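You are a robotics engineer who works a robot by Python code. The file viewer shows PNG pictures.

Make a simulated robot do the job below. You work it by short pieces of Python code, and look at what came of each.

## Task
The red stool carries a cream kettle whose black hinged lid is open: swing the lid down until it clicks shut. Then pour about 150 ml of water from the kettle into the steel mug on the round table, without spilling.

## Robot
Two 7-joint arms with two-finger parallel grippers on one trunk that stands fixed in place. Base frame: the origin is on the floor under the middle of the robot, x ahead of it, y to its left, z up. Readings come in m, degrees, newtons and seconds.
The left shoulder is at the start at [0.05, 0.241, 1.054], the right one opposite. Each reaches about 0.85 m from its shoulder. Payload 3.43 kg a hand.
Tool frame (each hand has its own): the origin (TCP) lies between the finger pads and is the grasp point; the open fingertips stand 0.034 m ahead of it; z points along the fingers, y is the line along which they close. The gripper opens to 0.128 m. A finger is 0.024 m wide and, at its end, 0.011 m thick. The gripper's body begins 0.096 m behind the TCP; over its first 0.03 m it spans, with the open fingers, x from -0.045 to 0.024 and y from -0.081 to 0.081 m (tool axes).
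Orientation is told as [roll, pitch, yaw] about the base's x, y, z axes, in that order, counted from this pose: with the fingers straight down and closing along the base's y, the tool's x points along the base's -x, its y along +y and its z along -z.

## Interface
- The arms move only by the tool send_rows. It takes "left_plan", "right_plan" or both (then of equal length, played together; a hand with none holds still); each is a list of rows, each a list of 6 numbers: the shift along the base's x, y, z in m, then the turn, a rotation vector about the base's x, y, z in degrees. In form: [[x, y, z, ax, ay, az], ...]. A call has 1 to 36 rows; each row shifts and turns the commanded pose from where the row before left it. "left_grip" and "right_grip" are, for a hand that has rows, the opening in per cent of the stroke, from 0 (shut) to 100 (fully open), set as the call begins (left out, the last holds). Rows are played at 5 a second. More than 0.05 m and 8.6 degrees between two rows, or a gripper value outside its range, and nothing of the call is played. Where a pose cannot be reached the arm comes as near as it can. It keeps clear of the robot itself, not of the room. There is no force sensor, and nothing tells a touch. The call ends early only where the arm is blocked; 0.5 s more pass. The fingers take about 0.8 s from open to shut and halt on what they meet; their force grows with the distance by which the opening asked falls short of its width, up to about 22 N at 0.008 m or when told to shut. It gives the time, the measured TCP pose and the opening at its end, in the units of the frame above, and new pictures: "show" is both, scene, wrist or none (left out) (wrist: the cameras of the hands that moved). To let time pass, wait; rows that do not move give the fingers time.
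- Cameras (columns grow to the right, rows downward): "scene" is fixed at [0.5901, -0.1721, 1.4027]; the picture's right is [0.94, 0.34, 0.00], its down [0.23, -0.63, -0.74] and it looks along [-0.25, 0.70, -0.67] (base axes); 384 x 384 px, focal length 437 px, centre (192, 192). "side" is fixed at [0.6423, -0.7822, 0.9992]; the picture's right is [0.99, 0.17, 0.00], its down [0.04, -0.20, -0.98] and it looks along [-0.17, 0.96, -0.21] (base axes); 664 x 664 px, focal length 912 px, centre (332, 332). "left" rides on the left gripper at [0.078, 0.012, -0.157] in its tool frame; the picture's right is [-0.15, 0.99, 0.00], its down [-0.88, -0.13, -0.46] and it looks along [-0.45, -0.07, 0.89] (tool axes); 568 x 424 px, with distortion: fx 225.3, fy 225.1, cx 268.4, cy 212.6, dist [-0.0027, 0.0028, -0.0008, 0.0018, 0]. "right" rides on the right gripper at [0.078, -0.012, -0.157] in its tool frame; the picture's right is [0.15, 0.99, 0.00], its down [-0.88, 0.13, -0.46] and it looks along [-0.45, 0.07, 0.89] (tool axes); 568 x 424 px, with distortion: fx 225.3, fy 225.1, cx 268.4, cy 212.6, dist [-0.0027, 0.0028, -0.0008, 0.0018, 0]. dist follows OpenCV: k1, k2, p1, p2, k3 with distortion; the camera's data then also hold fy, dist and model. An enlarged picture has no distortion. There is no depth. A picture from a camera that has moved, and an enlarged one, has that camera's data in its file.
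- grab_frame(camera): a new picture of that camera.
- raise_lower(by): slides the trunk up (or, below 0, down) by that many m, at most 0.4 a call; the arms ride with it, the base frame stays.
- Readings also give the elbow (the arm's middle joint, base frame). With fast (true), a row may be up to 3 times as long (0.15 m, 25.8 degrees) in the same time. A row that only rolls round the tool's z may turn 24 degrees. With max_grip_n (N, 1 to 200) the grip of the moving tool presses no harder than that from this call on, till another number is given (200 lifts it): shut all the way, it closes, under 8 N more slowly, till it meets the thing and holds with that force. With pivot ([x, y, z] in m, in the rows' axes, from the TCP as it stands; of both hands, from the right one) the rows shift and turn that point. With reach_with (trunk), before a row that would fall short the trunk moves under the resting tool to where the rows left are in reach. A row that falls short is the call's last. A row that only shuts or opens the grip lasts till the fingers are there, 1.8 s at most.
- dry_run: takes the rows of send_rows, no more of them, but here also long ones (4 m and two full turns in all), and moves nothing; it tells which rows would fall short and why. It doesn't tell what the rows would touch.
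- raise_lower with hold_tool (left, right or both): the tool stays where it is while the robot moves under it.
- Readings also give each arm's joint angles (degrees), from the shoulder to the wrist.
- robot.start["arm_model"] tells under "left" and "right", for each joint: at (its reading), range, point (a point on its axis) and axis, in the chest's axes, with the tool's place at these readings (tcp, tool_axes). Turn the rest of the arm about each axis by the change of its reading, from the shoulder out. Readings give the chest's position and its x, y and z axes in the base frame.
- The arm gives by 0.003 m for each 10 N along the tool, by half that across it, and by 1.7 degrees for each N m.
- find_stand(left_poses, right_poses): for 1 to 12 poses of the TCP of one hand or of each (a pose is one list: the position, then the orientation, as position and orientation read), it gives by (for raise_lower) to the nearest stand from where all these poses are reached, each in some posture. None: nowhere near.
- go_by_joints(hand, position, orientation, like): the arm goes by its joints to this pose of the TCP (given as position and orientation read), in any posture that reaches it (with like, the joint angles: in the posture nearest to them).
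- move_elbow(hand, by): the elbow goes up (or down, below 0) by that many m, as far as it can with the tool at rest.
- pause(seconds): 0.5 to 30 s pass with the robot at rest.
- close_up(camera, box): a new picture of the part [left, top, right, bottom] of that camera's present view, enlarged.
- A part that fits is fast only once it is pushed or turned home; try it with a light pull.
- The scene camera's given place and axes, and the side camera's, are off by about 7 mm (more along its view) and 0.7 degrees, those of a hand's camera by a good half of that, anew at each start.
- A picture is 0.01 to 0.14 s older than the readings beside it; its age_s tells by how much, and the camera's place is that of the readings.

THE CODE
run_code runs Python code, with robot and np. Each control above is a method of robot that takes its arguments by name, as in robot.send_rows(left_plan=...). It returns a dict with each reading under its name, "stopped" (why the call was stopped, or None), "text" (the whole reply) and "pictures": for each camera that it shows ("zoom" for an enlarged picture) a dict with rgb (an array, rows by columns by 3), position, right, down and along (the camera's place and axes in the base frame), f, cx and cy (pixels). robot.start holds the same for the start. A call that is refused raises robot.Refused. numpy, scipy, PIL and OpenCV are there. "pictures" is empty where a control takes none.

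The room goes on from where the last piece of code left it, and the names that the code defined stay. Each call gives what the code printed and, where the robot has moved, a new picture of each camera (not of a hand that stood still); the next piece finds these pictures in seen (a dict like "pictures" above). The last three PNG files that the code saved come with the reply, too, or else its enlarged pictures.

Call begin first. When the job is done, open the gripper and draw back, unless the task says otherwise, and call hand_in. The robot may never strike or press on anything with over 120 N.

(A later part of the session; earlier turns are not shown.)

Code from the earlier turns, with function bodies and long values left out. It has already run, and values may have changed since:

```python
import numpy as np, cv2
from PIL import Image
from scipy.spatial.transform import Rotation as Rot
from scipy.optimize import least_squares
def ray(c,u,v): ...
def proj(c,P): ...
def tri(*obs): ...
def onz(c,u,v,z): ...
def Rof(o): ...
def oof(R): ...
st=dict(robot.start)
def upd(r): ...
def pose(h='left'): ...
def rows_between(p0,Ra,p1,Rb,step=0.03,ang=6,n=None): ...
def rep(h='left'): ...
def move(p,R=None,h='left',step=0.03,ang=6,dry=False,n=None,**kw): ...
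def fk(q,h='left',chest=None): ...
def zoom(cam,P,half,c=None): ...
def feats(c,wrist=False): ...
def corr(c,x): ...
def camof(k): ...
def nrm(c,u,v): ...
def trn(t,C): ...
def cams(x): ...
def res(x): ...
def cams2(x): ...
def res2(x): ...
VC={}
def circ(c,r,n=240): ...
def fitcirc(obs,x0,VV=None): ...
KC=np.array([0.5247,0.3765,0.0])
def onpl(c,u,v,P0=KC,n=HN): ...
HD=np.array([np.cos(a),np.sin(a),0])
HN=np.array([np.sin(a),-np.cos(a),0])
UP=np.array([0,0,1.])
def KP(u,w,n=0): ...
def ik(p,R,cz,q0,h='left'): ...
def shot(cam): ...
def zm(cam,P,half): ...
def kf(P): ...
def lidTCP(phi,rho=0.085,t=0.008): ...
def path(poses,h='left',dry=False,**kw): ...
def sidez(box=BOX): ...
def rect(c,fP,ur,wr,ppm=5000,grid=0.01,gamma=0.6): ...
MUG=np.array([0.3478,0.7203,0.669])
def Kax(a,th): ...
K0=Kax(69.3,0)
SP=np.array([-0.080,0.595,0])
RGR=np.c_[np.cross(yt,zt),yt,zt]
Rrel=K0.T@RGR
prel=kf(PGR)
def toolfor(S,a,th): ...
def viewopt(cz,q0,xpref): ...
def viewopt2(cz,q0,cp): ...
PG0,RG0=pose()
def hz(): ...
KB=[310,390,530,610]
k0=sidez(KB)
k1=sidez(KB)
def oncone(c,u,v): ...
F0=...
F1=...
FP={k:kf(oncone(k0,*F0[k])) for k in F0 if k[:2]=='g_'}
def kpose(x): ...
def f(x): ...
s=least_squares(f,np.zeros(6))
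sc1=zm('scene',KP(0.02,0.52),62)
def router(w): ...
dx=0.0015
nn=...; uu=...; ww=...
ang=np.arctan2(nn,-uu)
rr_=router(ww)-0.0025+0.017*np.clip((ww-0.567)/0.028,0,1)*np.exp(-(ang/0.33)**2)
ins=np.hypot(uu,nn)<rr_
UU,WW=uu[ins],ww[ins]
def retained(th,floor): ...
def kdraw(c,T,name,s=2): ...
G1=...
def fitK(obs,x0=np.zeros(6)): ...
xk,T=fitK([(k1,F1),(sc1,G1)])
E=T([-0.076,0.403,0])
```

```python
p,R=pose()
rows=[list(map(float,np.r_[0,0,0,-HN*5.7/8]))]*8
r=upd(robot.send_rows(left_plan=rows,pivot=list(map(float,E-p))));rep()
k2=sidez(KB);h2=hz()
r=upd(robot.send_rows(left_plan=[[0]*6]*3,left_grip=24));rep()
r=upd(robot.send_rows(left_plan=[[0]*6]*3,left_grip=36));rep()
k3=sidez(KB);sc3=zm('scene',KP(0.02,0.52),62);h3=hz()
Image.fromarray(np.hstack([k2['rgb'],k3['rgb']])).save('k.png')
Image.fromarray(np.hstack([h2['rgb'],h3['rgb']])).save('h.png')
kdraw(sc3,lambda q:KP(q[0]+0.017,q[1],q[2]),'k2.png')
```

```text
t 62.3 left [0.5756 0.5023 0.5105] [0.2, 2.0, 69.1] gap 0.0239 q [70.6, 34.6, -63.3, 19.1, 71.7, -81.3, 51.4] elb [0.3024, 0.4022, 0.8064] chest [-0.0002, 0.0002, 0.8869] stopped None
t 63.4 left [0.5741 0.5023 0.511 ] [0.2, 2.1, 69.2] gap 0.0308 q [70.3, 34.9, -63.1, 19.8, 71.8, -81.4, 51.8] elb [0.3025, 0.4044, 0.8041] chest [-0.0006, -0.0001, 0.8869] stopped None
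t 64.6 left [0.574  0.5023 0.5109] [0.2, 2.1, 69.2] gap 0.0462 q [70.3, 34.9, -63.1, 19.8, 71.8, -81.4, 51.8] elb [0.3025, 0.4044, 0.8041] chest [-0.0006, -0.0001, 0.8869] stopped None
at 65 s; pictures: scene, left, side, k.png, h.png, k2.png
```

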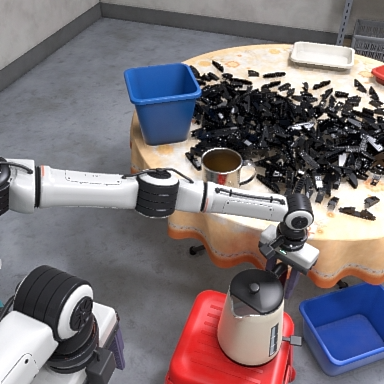

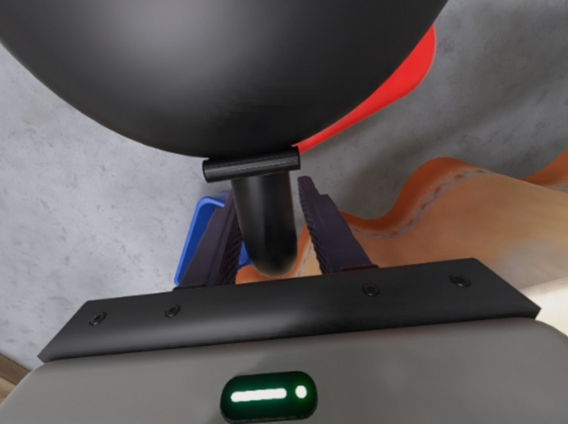

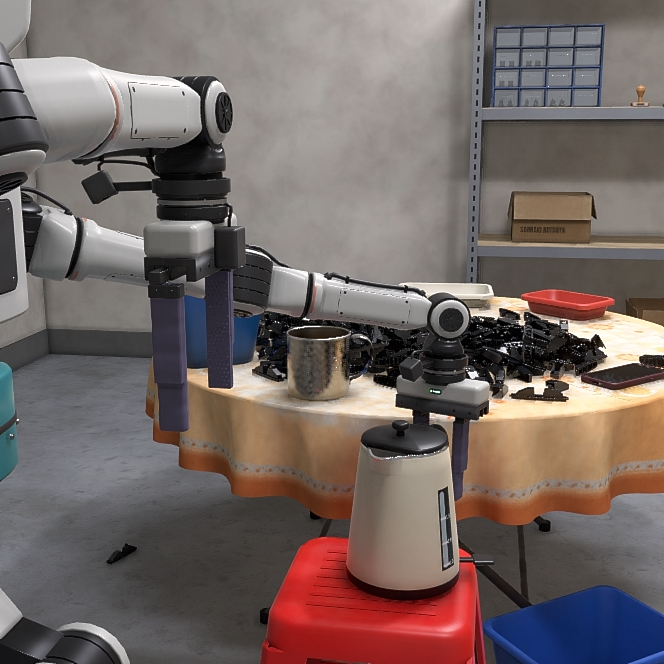

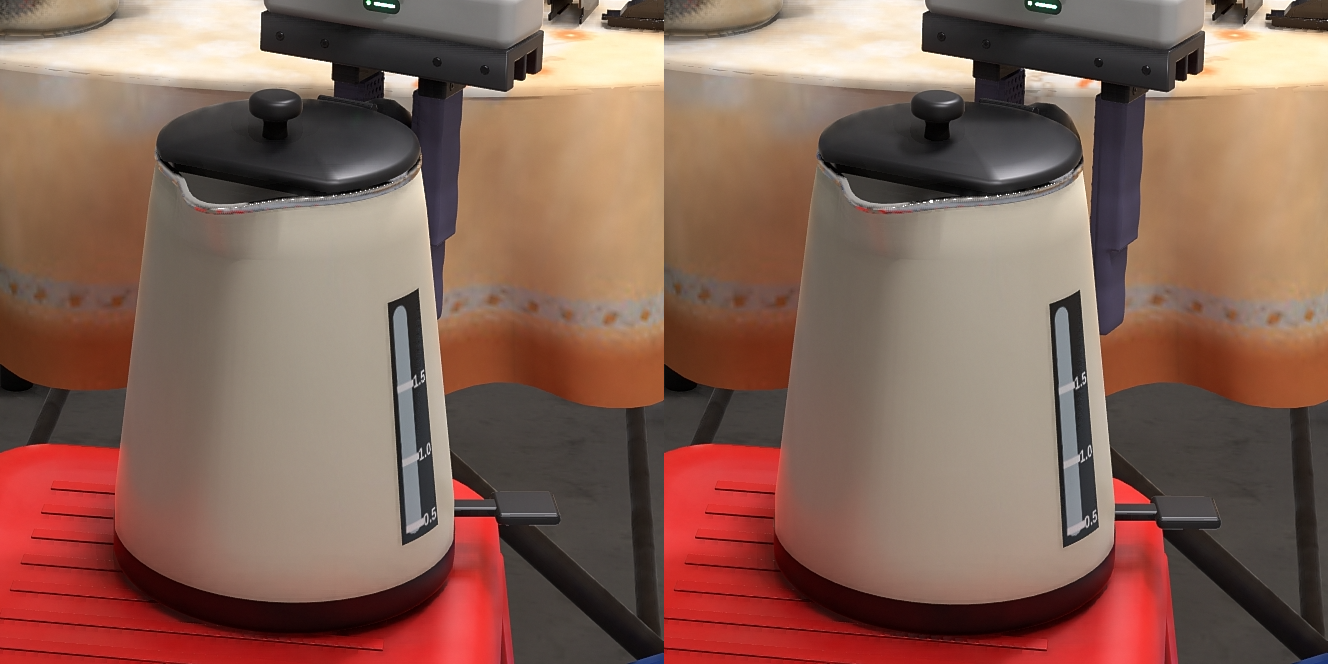

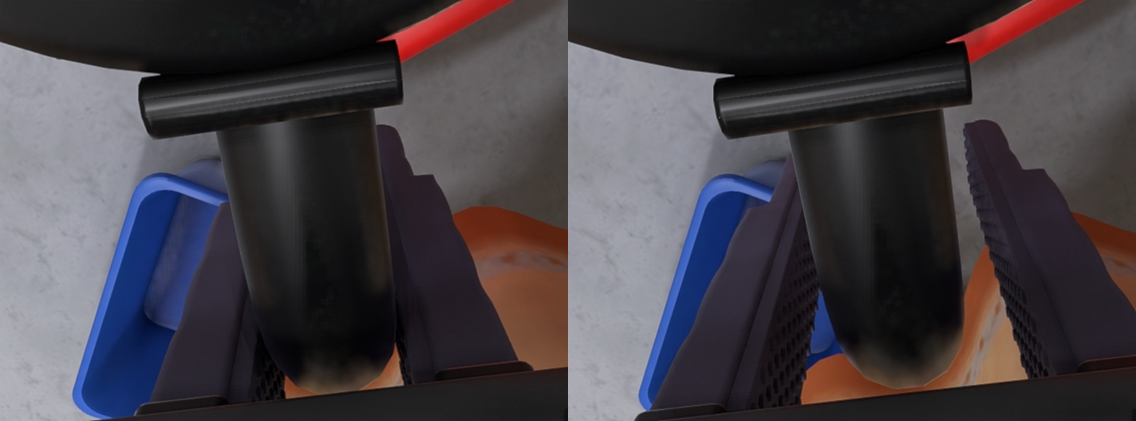

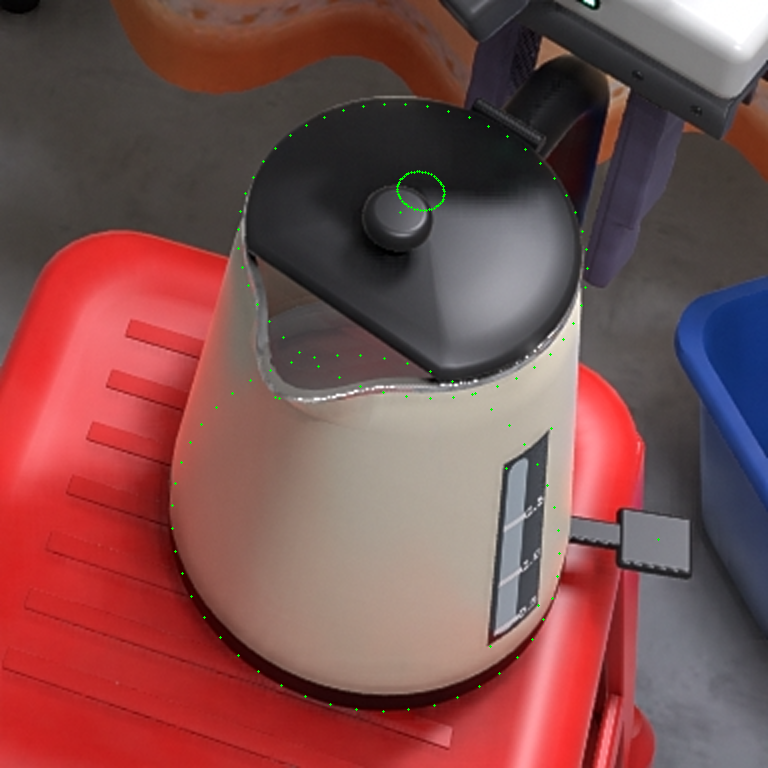

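```python
G3={'spout':(145,198.5),'knob':(199,106),'sw':(328,270.5),'g_tl':(252,232.5),'g_tr':(274,215.5),'g_bl':(244,322.5),'g_br':(269,303.5)}
F3={'g_tl':(1050-664,305),'g_tr':(1081-664,291),'g_bl':(1063-664,547),'g_br':(1099-664,533),'knob':(938-664,95),'spout':(872-664,209),'sw':(1186-664,504)}
xk,T=fitK([(k3,F3),(sc3,G3)])
print('centre',kf(T([0,0.403,0])),'handle',kf(T([0.125,0.52,0])),'tcp',kf(pose()[0]))
E=T([-0.076,0.403,0])
r=upd(robot.raise_lower(by=-0.035,hold_tool='left'));rep()
p,R=pose()
tgt=T([0.1225,0.503,0.001]);print(kf(tgt))
r=move(tgt,R,step=0.003)
print(kf(pose()[0]))
h3=hz()
```

```text
tilt,du,dw,dn,roll,yaw [-0.6165  0.0163 -0.0017 -0.002   0.0588  0.6945] rms mm 1.05
centre [ 0.0152  0.4027 -0.0006] handle [ 0.1414  0.5183 -0.002 ] tcp [0.1351 0.5109 0.0017]
t 65.9 left [0.5735 0.504  0.5111] [0.1, 1.9, 69.2] gap 0.0462 q [71.9, 39.3, -64.1, 28.4, 72.5, -85.6, 56.0] elb [0.2901, 0.4237, 0.784] chest [0.0, 0.0008, 0.8539] stopped None
[ 0.1387  0.5013 -0.001 ]
t 67.2 left [0.5734 0.5048 0.5018] [0.3, 1.9, 69.2] gap 0.0462 q [71.3, 38.4, -63.8, 26.3, 72.4, -84.4, 54.7] elb [0.2936, 0.4199, 0.7796] chest [0.0001, 0.0008, 0.8539] stopped None
[1.372e-01 5.018e-01 2.000e-04]
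at 67 s; pictures: scene, right, left, side, 134_zoom.png
```

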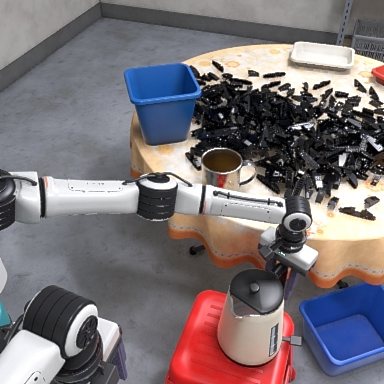

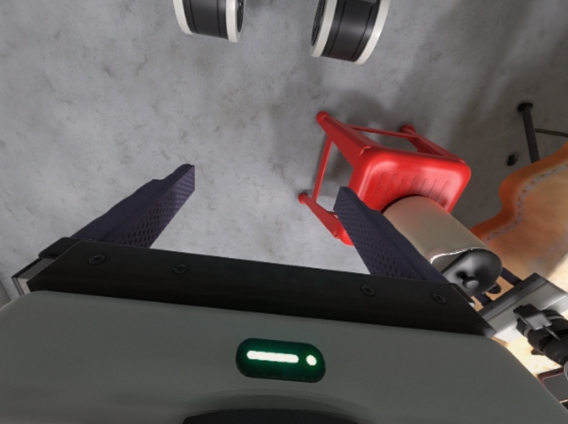

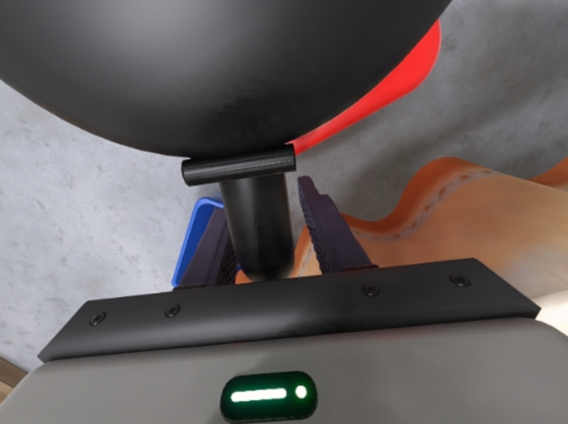

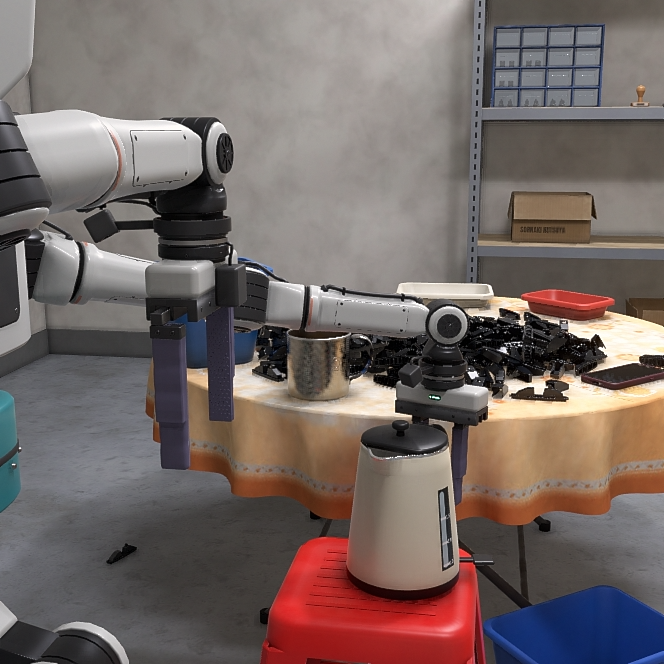

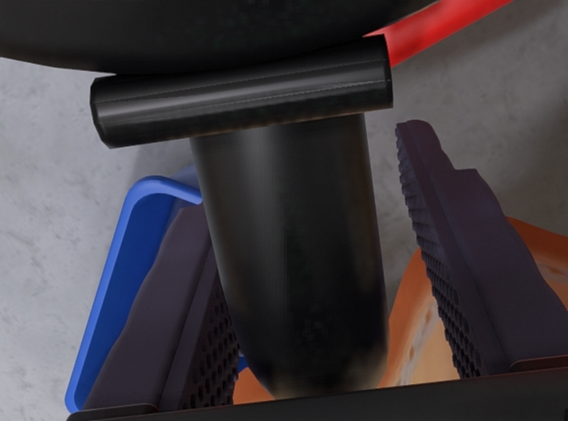

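```python
d=0.0015*HN+0.0025*HD
r=upd(robot.send_rows(left_plan=[list(map(float,np.r_[d,0,0,0]))]+[[0]*6],left_grip=23));rep()
r=upd(robot.send_rows(left_plan=[[0]*6]*5,left_grip=0));rep()
PG1,RG1=pose();h4=hz()
def arcrows(v0,t0,t1,n):
    ts=np.radians(np.linspace(t0,t1,n+1));P=[(v0[0]*np.cos(t)-v0[1]*np.sin(t))*HD+(v0[0]*np.sin(t)+v0[1]*np.cos(t))*UP for t in ts]
    return [list(map(float,np.r_[b-a,0,0,0])) for a,b in zip(P[:-1],P[1:])]
v0=(0.076+0.124,0.555-0.403)
r=upd(robot.send_rows(left_plan=arcrows(v0,0,14,14)));rep()
h5=hz();k5=sidez([290,360,540,610]);sc5=zm('scene',KP(0.0,0.54),70)
Image.fromarray(np.hstack([h4['rgb'],h5['rgb']])).save('h.png')
Image.fromarray(k5['rgb']).save('k.png');Image.fromarray(cv2.resize(sc5['rgb'],None,fx=2,fy=2,interpolation=cv2.INTER_CUBIC)).save('k2.png')
```

```text
t 68.0 left [0.5759 0.5054 0.501 ] [0.2, 1.9, 69.2] gap 0.03 q [72.3, 36.7, -63.9, 22.2, 72.1, -84.0, 52.6] elb [0.3011, 0.41, 0.7824] chest [0.0001, 0.0008, 0.8539] stopped None
t 69.6 left [0.5758 0.5055 0.5009] [0.3, 1.9, 69.2] gap 0.0238 q [72.3, 36.7, -64.0, 22.3, 72.1, -84.0, 52.6] elb [0.3011, 0.41, 0.7824] chest [0.0001, 0.0008, 0.8539] stopped None
t 73.2 left [0.5598 0.4669 0.5452] [0.4, 1.9, 69.2] gap 0.0238 q [69.7, 47.0, -62.0, 50.6, 73.0, -91.9, 69.4] elb [0.2601, 0.4543, 0.782] chest [0.0005, 0.0011, 0.8539] stopped None
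at 73 s; pictures: scene, left, side, h.png, k.png, k2.png
```

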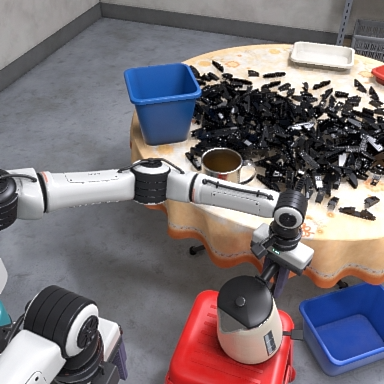

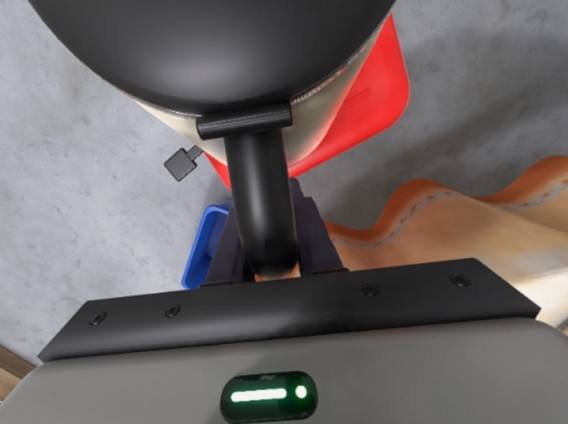

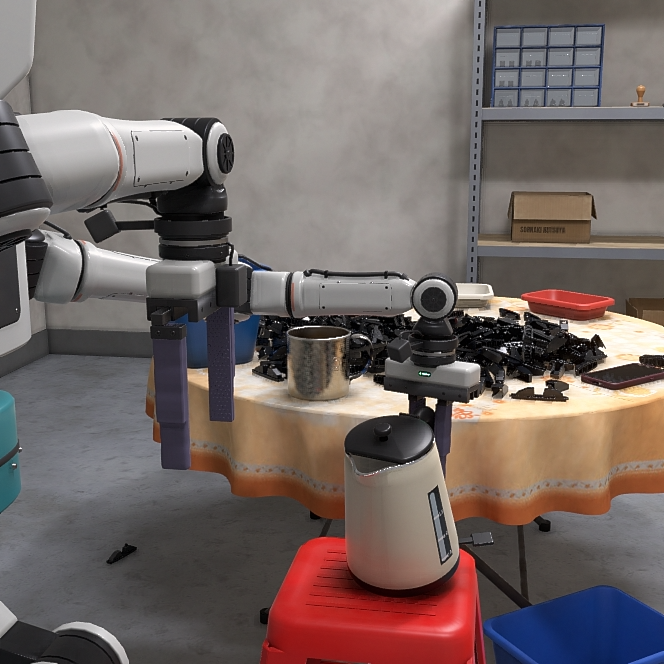

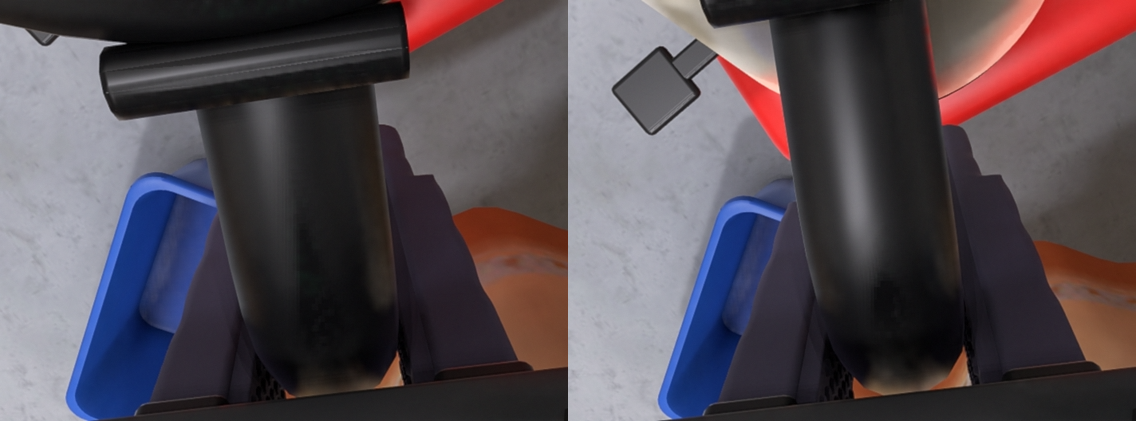

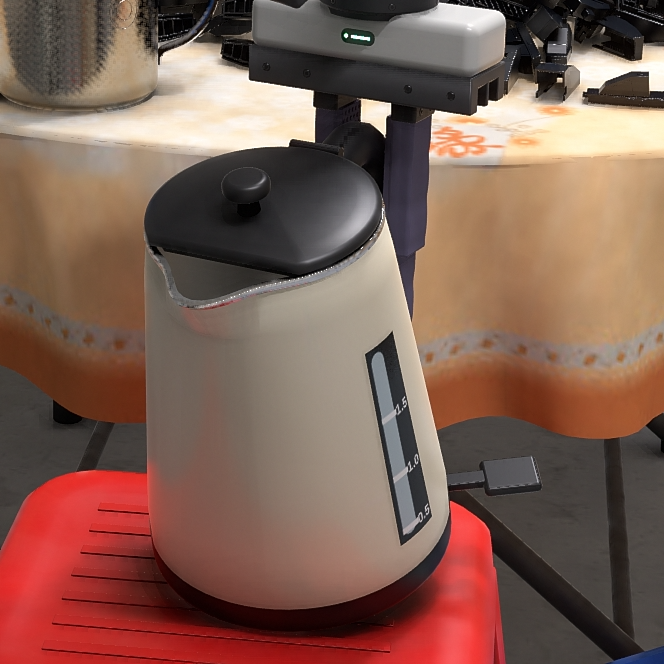

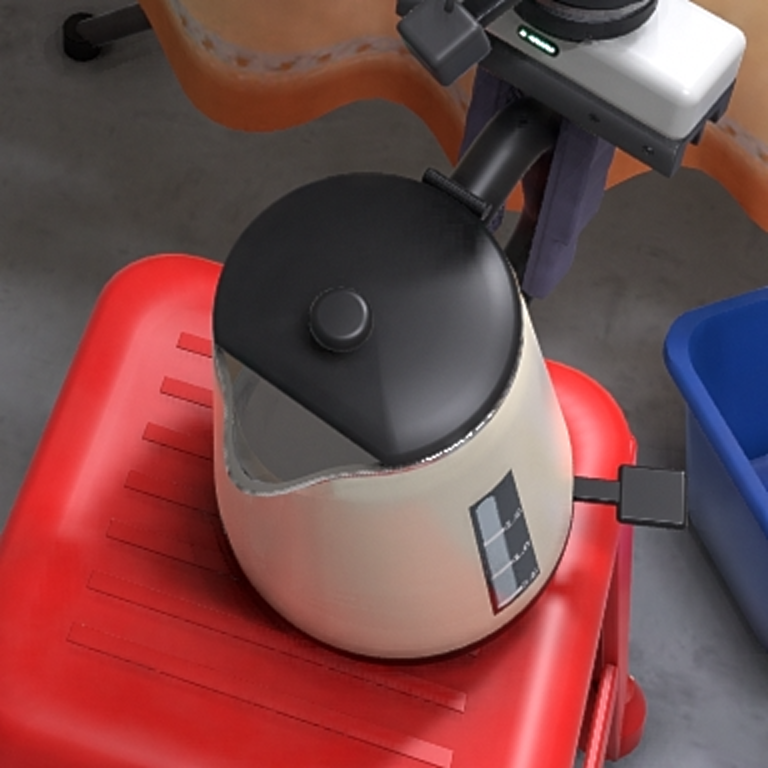

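```python
F5={'g_tl':(365,355),'g_tr':(392,331),'g_bl':(401,546),'g_br':(431,522),'knob':(245,176),'spout':(190,306),'sw':(511,469)}
G5={'spout':(121,246),'knob':(170,157),'sw':(326,246.5),'g_tl':(235.5,254),'g_tr':(255.5,235),'g_bl':(248,307),'g_br':(269.5,287)}
xk,T=fitK([(k5,F5),(sc5,G5)])
def intool(T,q):
    p,R=pose();return (R.T@(T(q)-p)).round(4)
print('edge',kf(T([-0.076,0.403,0])))
for w in (0.50,0.52,0.54,0.555,0.565): print(w,intool(T,[0.128-(w-0.48)*0.064,w,0]))
print('corner',intool(T,[0.115,0.572,0]),'wall',intool(T,[router(0.48),0.48,0]))
r=upd(robot.send_rows(left_plan=arcrows(v0,14,28,14)));rep()
h6=shot('left');k6=sidez([290,350,550,610]);sc6=zm('scene',KP(-0.02,0.54),75)
Image.fromarray(k6['rgb']).save('k.png');Image.fromarray(cv2.resize(sc6['rgb'],None,fx=2,fy=2,interpolation=cv2.INTER_CUBIC)).save('k2.png')
```

```text
tilt,du,dw,dn,roll,yaw [ 1.45312e+01 -1.07000e-02  4.57000e-02 -1.20000e-03  3.10200e-01
  1.68900e-01] rms mm 0.84
edge [-0.0539  0.4021 -0.0014]
0.5 [-0.0209  0.0023 -0.0023]
0.52 [-0.014   0.0023 -0.0211]
0.54 [-0.0072  0.0023 -0.0399]
0.555 [-0.002   0.0023 -0.0541]
0.565 [ 0.0014  0.0023 -0.0635]
corner [ 0.0107  0.0022 -0.068 ] wall [0.026  0.0019 0.0324]
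t 76.4 left [0.5422 0.4192 0.5748] [0.2, 1.0, 69.3] gap 0.0238 q [68.4, 50.8, -60.3, 68.3, 73.7, -96.5, 82.4] elb [0.248, 0.4711, 0.7835] chest [0.0004, 0.0023, 0.8537] stopped None
at 76 s; pictures: scene, left, side, k.png, k2.png
```

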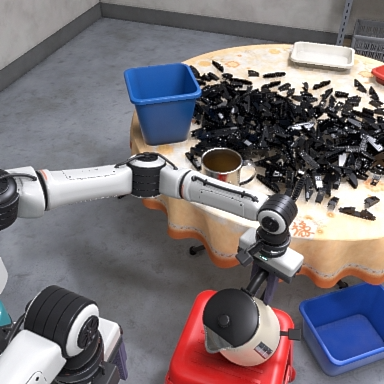

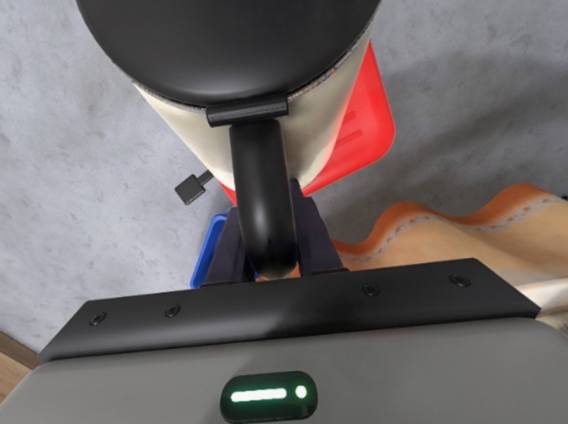

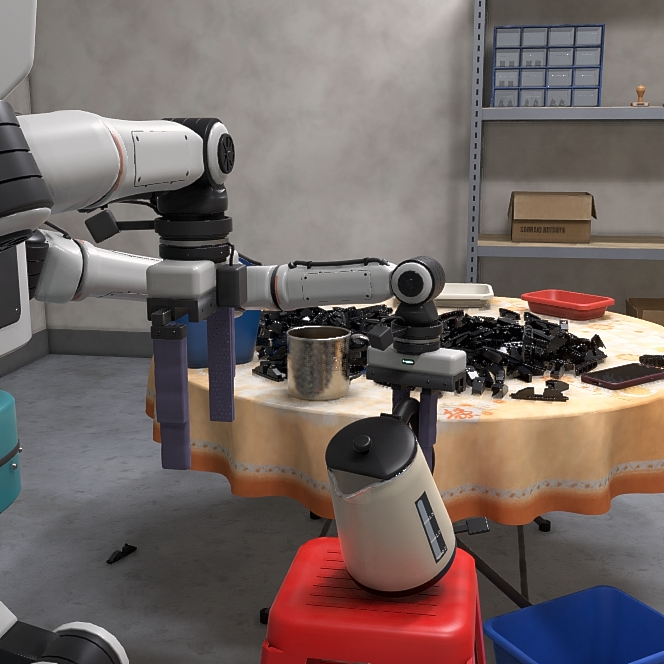

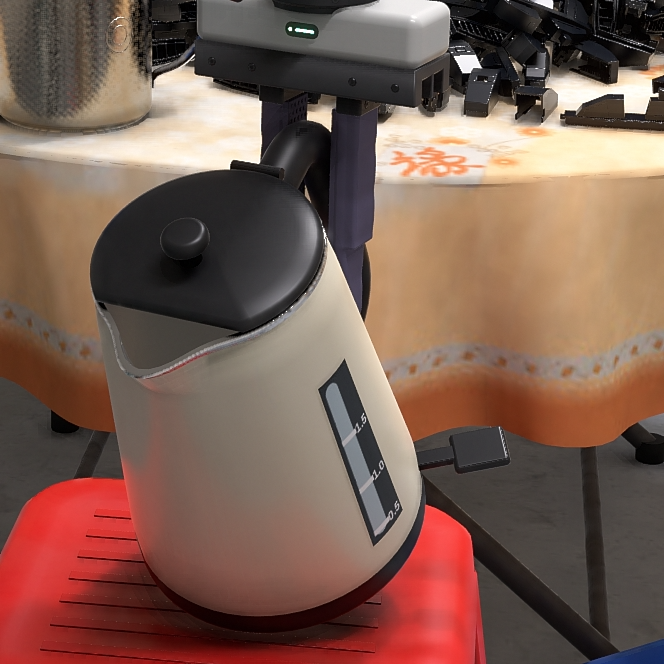

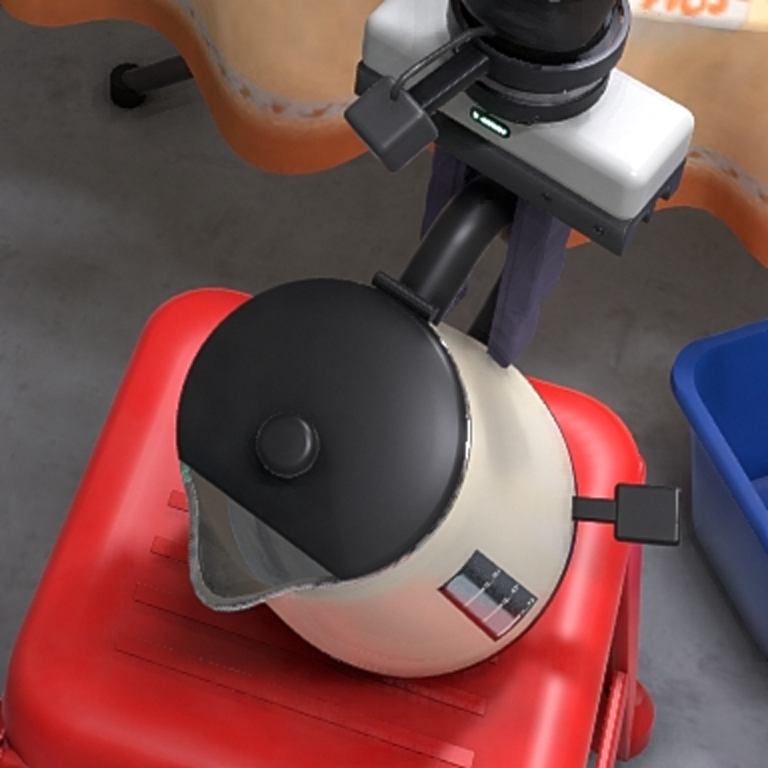

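```python
F6={'g_tl':(318,390),'g_tr':(345,360),'g_bl':(374,545),'g_br':(403,518),'knob':(183,235),'spout':(140,376),'sw':(480,446)}
G6={'spout':(108,304),'knob':(143,222),'sw':(324,257),'g_tl':(219.5,294.5),'g_tr':(239,274.5),'g_bl':(248.5,321),'g_br':(269.5,300)}
xk,T=fitK([(k6,F6),(sc6,G6)])
print('edge',kf(T([-0.076,0.403,0])))
for w in (0.52,0.54,0.555,0.565): print(w,intool(T,[0.128-(w-0.48)*0.064,w,0]))
print('corner',intool(T,[0.115,0.572,0]),'wall',intool(T,[router(0.48),0.48,0]))
HB=[150,60,350,290]
h6=hz()
r=upd(robot.send_rows(left_plan=[[0,0,0.0025,0,0,0]]*6));rep()
h7=hz()
r=upd(robot.pause(seconds=3));rep()
h8=hz();k7=sidez([290,350,550,610]);sc7=zm('scene',KP(-0.02,0.54),75)
Image.fromarray(np.hstack([h['rgb'][:,80:490] for h in (h6,h7,h8)])).save('h.png')
Image.fromarray(k7['rgb']).save('k.png');Image.fromarray(cv2.resize(sc7['rgb'],None,fx=2,fy=2,interpolation=cv2.INTER_CUBIC)).save('k2.png')
```

```text
tilt,du,dw,dn,roll,yaw [ 2.64298e+01 -5.17000e-02  7.70000e-02 -1.70000e-03  1.76000e-01
  7.00700e-01] rms mm 1.33
edge [-6.000e-02  4.023e-01 -1.000e-04]
0.52 [-0.0218  0.0031 -0.0223]
0.54 [-0.0115  0.003  -0.0394]
0.555 [-0.0037  0.0029 -0.0523]
0.565 [ 0.0015  0.0029 -0.0609]
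corner [ 0.0114  0.0028 -0.0636] wall [0.0073 0.0025 0.0379]
t 78.6 left [0.5414 0.418  0.5915] [0.1, 2.1, 69.1] gap 0.0238 q [69.9, 50.9, -59.4, 68.0, 74.7, -98.9, 81.9] elb [0.2489, 0.4705, 0.7888] chest [0.0004, 0.0023, 0.8537] stopped None
t 81.6 left [0.5414 0.4185 0.5912] [-0.1, 2.2, 69.1] gap 0.0238 q [69.9, 50.9, -59.3, 67.9, 74.8, -98.8, 81.8] elb [0.2489, 0.4705, 0.7888] chest [0.0004, 0.0023, 0.8537] stopped None
at 82 s; pictures: scene, left, side, h.png, k.png, k2.png
```

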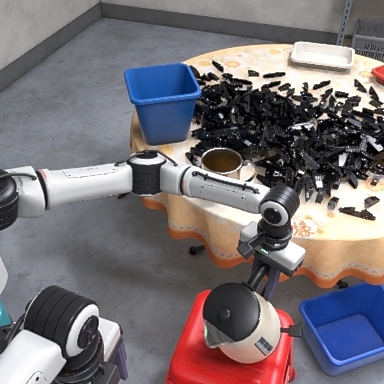

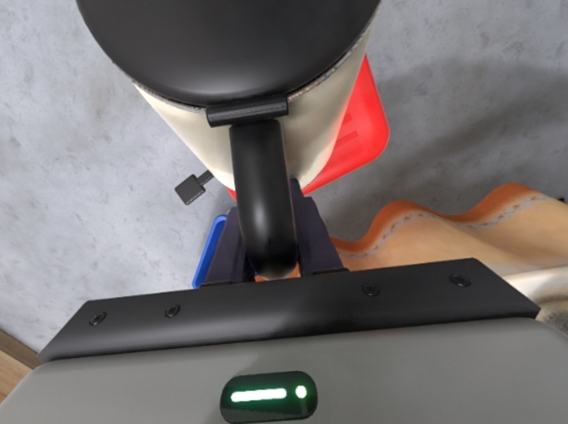

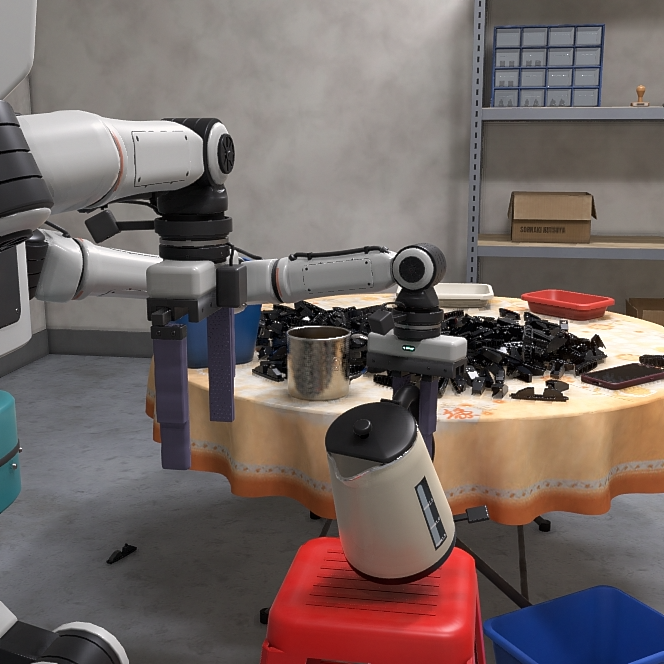

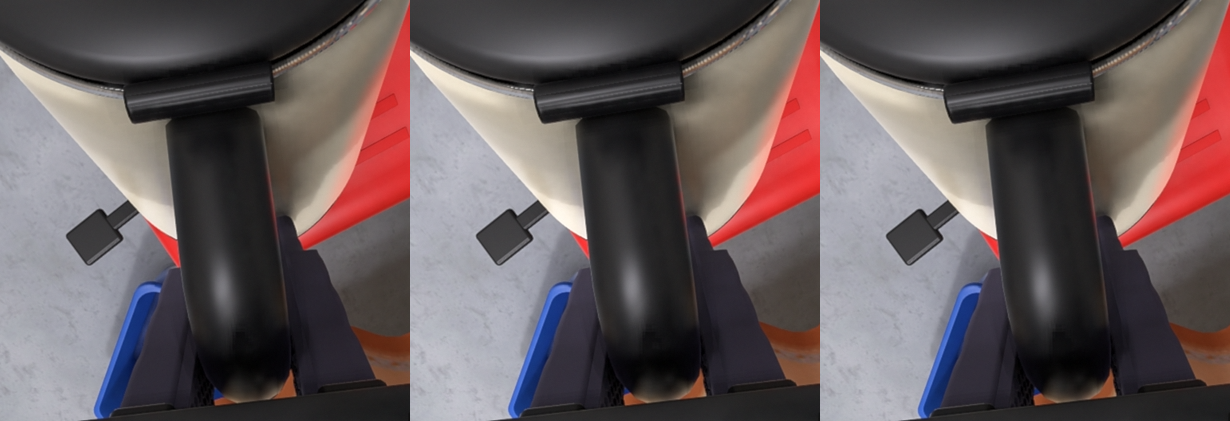

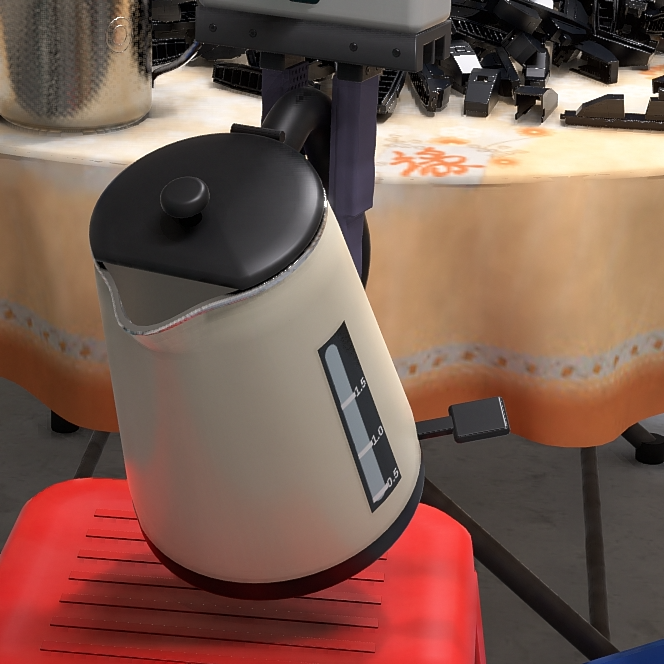

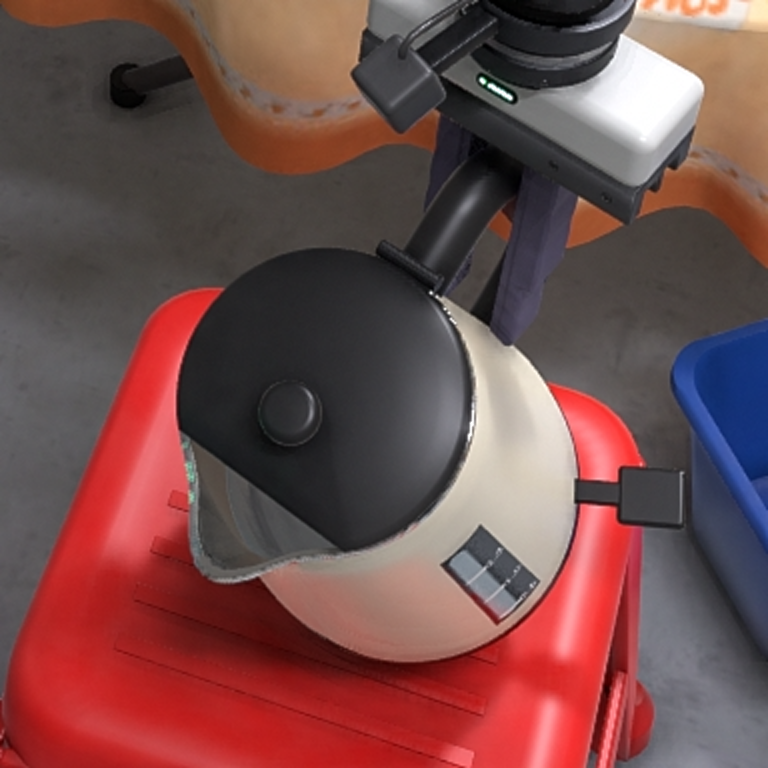

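```python
F7={'g_tl':(318,351),'g_tr':(345,321),'g_bl':(372,512),'g_br':(401,484),'knob':(184,193),'spout':(139,333),'sw':(480,415)}
G7={'spout':(109,290),'knob':(144.5,205.5),'sw':(326,247.5),'g_tl':(220.5,282),'g_tr':(240.5,262),'g_bl':(250,313),'g_br':(271,292)}
xk,T=fitK([(k7,F7),(sc7,G7)])
p,R=pose()
Kw=np.c_[[T(e)-T([0,0,0]) for e in np.eye(3)]].T
print('delta',np.degrees(np.arctan2((Kw.T@R[:,2])[0],-(Kw.T@R[:,2])[1])),'tcp in kettle',(Kw.T@(p-T([0,0,0]))).round(4))
pk=Kw.T@(p-T([0,0,0]));DEL=27.6
def setrel(delta,pk):
    global Rrel,prel
    d=np.radians(delta);z=np.array([-np.sin(d),-np.cos(d),0]);y=np.array([0,0,-1.]);Rrel=np.c_[np.cross(y,z),y,z];prel=np.array([pk[0],pk[1],0.0])
print('old',(K0.T@RGR).round(2))
setrel(DEL,pk);print(Rrel.round(2))
def kstate():
    p,R=pose();K=R@Rrel.T;S=p-K@(prel-SP)
    return S.round(4),round(float(np.degrees(np.arctan2(K[0,2],-K[1,2]))),2),round(float(np.degrees(np.arctan2(K[2,0],K[2,1]))),2),round(float(np.degrees(np.arcsin(K[2,2]))),2)
print('state',kstate(),'fit spout',T(SP).round(4))
print('mug handle',onz(VC['l4z'],297,365,0.665),onz(VC['l4z'],303,402,0.645))
def kposes(S1,a1,t1,n,ease=True):
    S,a0,t0,_=kstate();out=[]
    for i in range(1,n+1):
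        s=i/n
        if ease:s=0.5-0.5*np.cos(np.pi*s)
        out.append(toolfor(S+(np.array(S1)-S)*s,a0+(a1-a0)*s,t0+(t1-t0)*s))
    return out
HOLD=(kstate(),pose(),st['chest position'][2])
S,a_,t_,_=kstate()
ps=kposes(S+[0,0.02,0.14],a_,32,20)
rr=path(ps,dry=True)
if 'every row' in rr['text']:
    path(ps);print(kstate())
    r=upd(robot.raise_lower(by=0.13,hold_tool='left'));rep();print(kstate())
h9=hz()
```

```text
tilt,du,dw,dn,roll,yaw [ 2.51752e+01 -5.17000e-02  9.40000e-02 -2.40000e-03 -1.34800e-01
  8.90600e-01] rms mm 1.45
delta -27.3748142096134 tcp in kettle [0.0946 0.5095 0.0028]
old [[-1.    0.    0.06]
 [-0.06  0.   -1.  ]
 [-0.   -1.    0.  ]]
[[-0.89  0.   -0.46]
 [ 0.46  0.   -0.89]
 [ 0.   -1.    0.  ]]
state (array([0.472 , 0.2368, 0.5936]), 69.1, 25.4, 0.1) fit spout [0.4727 0.2366 0.5943]
mug handle [0.4139 0.7424 0.665 ] [0.438  0.7513 0.645 ]
every row is in reach
t 86.3 left [0.544  0.4362 0.7549] [0.4, -4.4, 69.2] gap 0.0238 q [95.4, 50.4, -71.6, 65.4, 78.6, -111.5, 81.7] elb [0.2614, 0.4686, 0.8805] chest [-0.0001, 0.0015, 0.8555] stopped None
(array([0.4753, 0.2554, 0.7349]), 69.23, 32.0, -0.4)
t 88.8 left [0.5426 0.4388 0.7539] [0.4, -4.4, 69.2] gap 0.0238 q [84.7, 55.0, -79.6, 71.8, 80.6, -94.6, 85.1] elb [0.2433, 0.4818, 0.9696] chest [0.001, 0.0, 0.9814] stopped None
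(array([0.4739, 0.258 , 0.7339]), 69.23, 32.0, -0.4)
at 89 s; pictures: scene, right, left, side, 163_zoom.png
```

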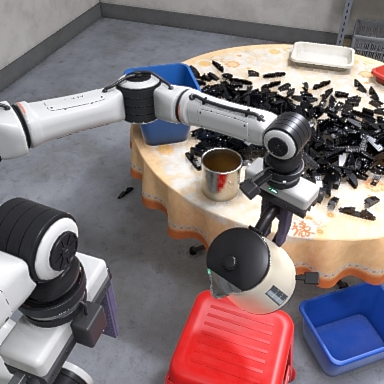

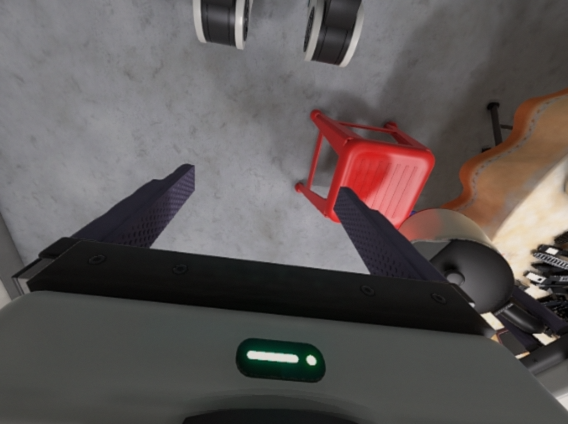

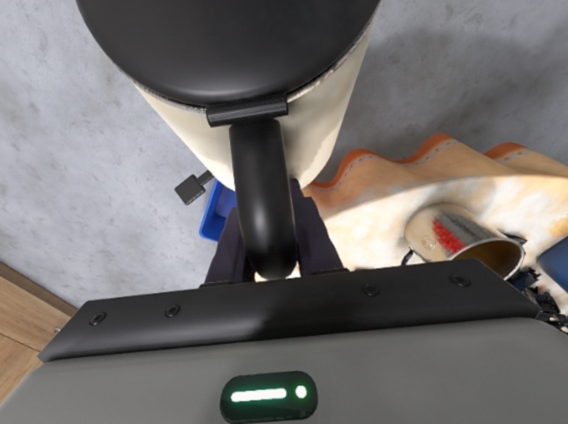

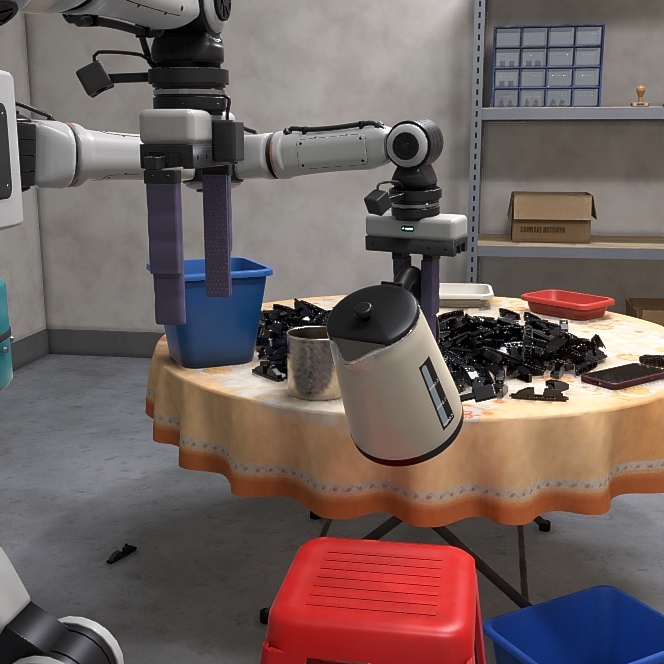

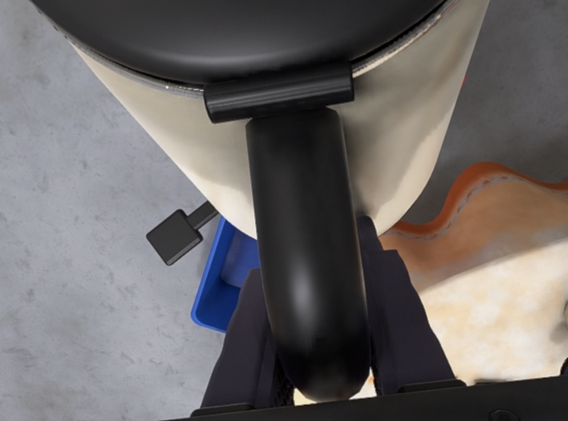

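```python
tt=np.linspace(0,2*np.pi,72)
KPTS=[]
for w in np.linspace(0.403,0.595,40):
    for a in tt:
        an=(a+np.pi)%(2*np.pi)-np.pi
        r_=min(router(w),0.078)+0.0185*np.clip((w-0.567)/0.028,0,1)*np.exp(-(an/0.33)**2);KPTS.append([-r_*np.cos(a),w,r_*np.sin(a)])
KPTS+= [[-0.012,0.627,0],[-0.024,0.625,0],[0.057,0.427,0.11]];KPTS=np.array(KPTS)
mh=np.array([0.948,0.318,0])
MP=np.vstack([circ(MUG-[0,0,dz],0.056,90) for dz in (0,0.02,0.04,0.07)]+[[MUG+mh*r_+[0,0,dz] for r_,dz in((0.06,-0.005),(0.07,-0.001),(0.08,-0.003),(0.09,-0.012),(0.096,-0.03),(0.09,-0.055))]])
from scipy.spatial import cKDTree
MT=cKDTree(MP)
def clear(S,a,th):
    W=np.array(S)+(KPTS-SP)@Kax(a,th).T;i=W[:,2].argmin()
    return round(float(MT.query(W)[0].min()),3),W[i].round(3)
AF=-15
way=[((0.35,0.42,0.80),20,42),((0.365,0.716,0.775),AF,48),((0.363,0.716,0.73),AF,56),((0.363,0.716,0.70),AF,62),((0.363,0.716,0.693),AF,70),((0.363,0.716,0.69),AF,78)]
S,a0,t0,_=kstate();prev=(S,a0,t0);allp=[];q=np.array(st['left_joint angles'])
for wp in way:
    for s_ in (0.25,0.5,0.75,1):
        cur=[np.array(x)*(1-s_)+np.array(y)*s_ for x,y in zip(prev,wp)];allp.append(toolfor(*cur))
        q,e_=ik(*allp[-1],0.981,q)
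        if s_ in(0.5,1):print(np.round(cur[0],3),cur[1:],clear(*cur),q,e_)
    prev=wp
rr=path(allp,dry=True)
```

```text
[0.412 0.339 0.767] [np.float64(44.615), np.float64(37.0)] (0.186, array([0.495, 0.421, 0.615])) [ 90.  59. -79.  72.  79. -95.  57.] 0.0
[0.35 0.42 0.8 ] [np.float64(20.0), np.float64(42.0)] (0.165, array([0.472, 0.464, 0.659])) [ 94.  67. -76.  82.  81. -95.  33.] 0.0
[0.358 0.568 0.788] [np.float64(2.5), np.float64(45.0)] (0.107, array([0.495, 0.574, 0.653])) [ 93.  67. -75.  62.  84. -89.  -4.] 0.0
[0.365 0.716 0.775] [np.int64(-15), np.int64(48)] (0.063, array([0.504, 0.679, 0.648])) [100.  50. -63.   8.  73. -89. -58.] 2.0
[0.364 0.716 0.752] [np.float64(-15.0), np.float64(52.0)] (0.053, array([0.511, 0.677, 0.636])) [ 90.  61. -58.  27.  80. -88. -50.] 0.0
[0.363 0.716 0.73 ] [np.int64(-15), np.int64(56)] (0.041, array([0.518, 0.675, 0.624])) [ 82.  67. -56.  37.  87. -84. -48.] 0.0
[0.363 0.716 0.715] [np.float64(-15.0), np.float64(59.0)] (0.032, array([0.523, 0.673, 0.618])) [ 77.  71. -54.  42.  93. -81. -47.] 0.0
[0.363 0.716 0.7  ] [np.int64(-15), np.int64(62)] (0.023, array([0.528, 0.672, 0.612])) [ 72.  75. -53.  46.  98. -76. -48.] 0.0
[0.363 0.716 0.696] [np.float64(-15.0), np.float64(66.0)] (0.023, array([0.533, 0.67 , 0.62 ])) [ 68.  79. -53.  50. 105. -73. -49.] 0.0
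[0.363 0.716 0.693] [np.int64(-15), np.int64(70)] (0.023, array([0.538, 0.669, 0.629])) [ 64.  83. -53.  53. 113. -68. -51.] 0.0
[0.363 0.716 0.692] [np.float64(-15.0), np.float64(74.0)] (0.025, array([0.542, 0.668, 0.641])) [ 61.  88. -55.  56. 122. -64. -54.] 0.0
[0.363 0.716 0.69 ] [np.int64(-15), np.int64(78)] (0.027, array([0.545, 0.667, 0.652])) [ 59.  92. -58.  58. 131. -60. -59.] 0.0
every row is in reach
at 89 s; pictures: scene, side
```

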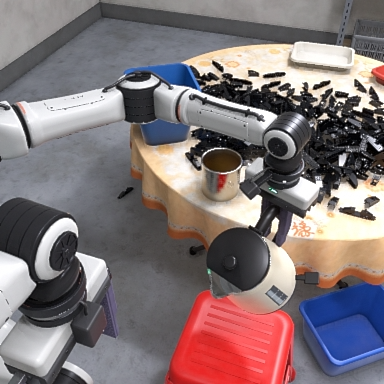

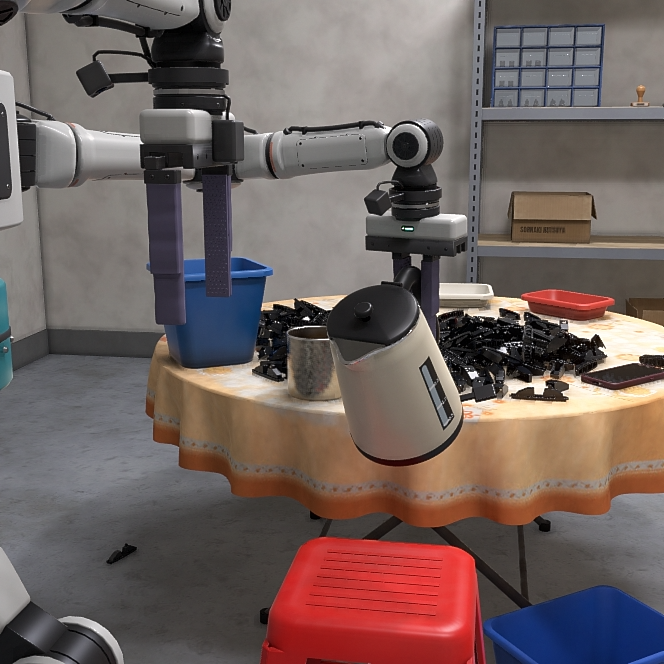

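```python
path(kposes((0.35,0.42,0.80),20,42,30));print(kstate())
r=upd(robot.raise_lower(by=0.05,hold_tool='left'));rep()
path(kposes((0.36,0.712,0.76),AF,50,36));print(kstate())
h10=hz()
MB=[255,215,475,435]
m0=sidez(MB);n0=zm('scene',MUG+[0.02,0,0.02],48)
Image.fromarray(np.hstack([h9['rgb'],h10['rgb']])).save('h.png')
for c,nm,s_ in((m0,'k.png',1),(n0,'k2.png',2)):
    im=cv2.resize(np.ascontiguousarray(c['rgb']),None,fx=s_,fy=s_,interpolation=cv2.INTER_CUBIC)
    for p in proj(c,np.vstack([circ(MUG,0.056,40),kstate()[0]])):cv2.circle(im,tuple((s_*p).astype(int)),2,(0,255,0),-1)
    Image.fromarray(im).save(nm)
```

```text
t 94.9 left [0.5265 0.481  0.8545] [-0.2, -14.4, 20.5] gap 0.0238 q [89.5, 67.1, -72.0, 83.3, 79.2, -95.4, 34.6] elb [0.1875, 0.5179, 0.994] chest [0.0004, 0.0008, 0.9901] stopped None
(array([0.3513, 0.4155, 0.8012]), 20.45, 42.0, 0.19)
t 96.4 left [0.5264 0.4822 0.8533] [-0.4, -14.3, 20.0] gap 0.0238 q [84.0, 68.9, -74.1, 85.3, 78.8, -88.1, 35.2] elb [0.1777, 0.5208, 1.0336] chest [0.0015, 0.0004, 1.0395] stopped None
t 104.0 left [0.5321 0.6649 0.8395] [0.1, -22.6, -14.5] gap 0.0238 q [82.1, 65.0, -65.9, 35.5, 90.1, -81.0, -46.0] elb [0.1963, 0.5157, 1.0282] chest [0.0013, 0.0005, 1.0395] stopped None
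(array([0.3602, 0.7094, 0.7601]), -14.46, 50.2, -0.09)
at 104 s; pictures: scene, right, left, side, h.png, k.png, k2.png
```

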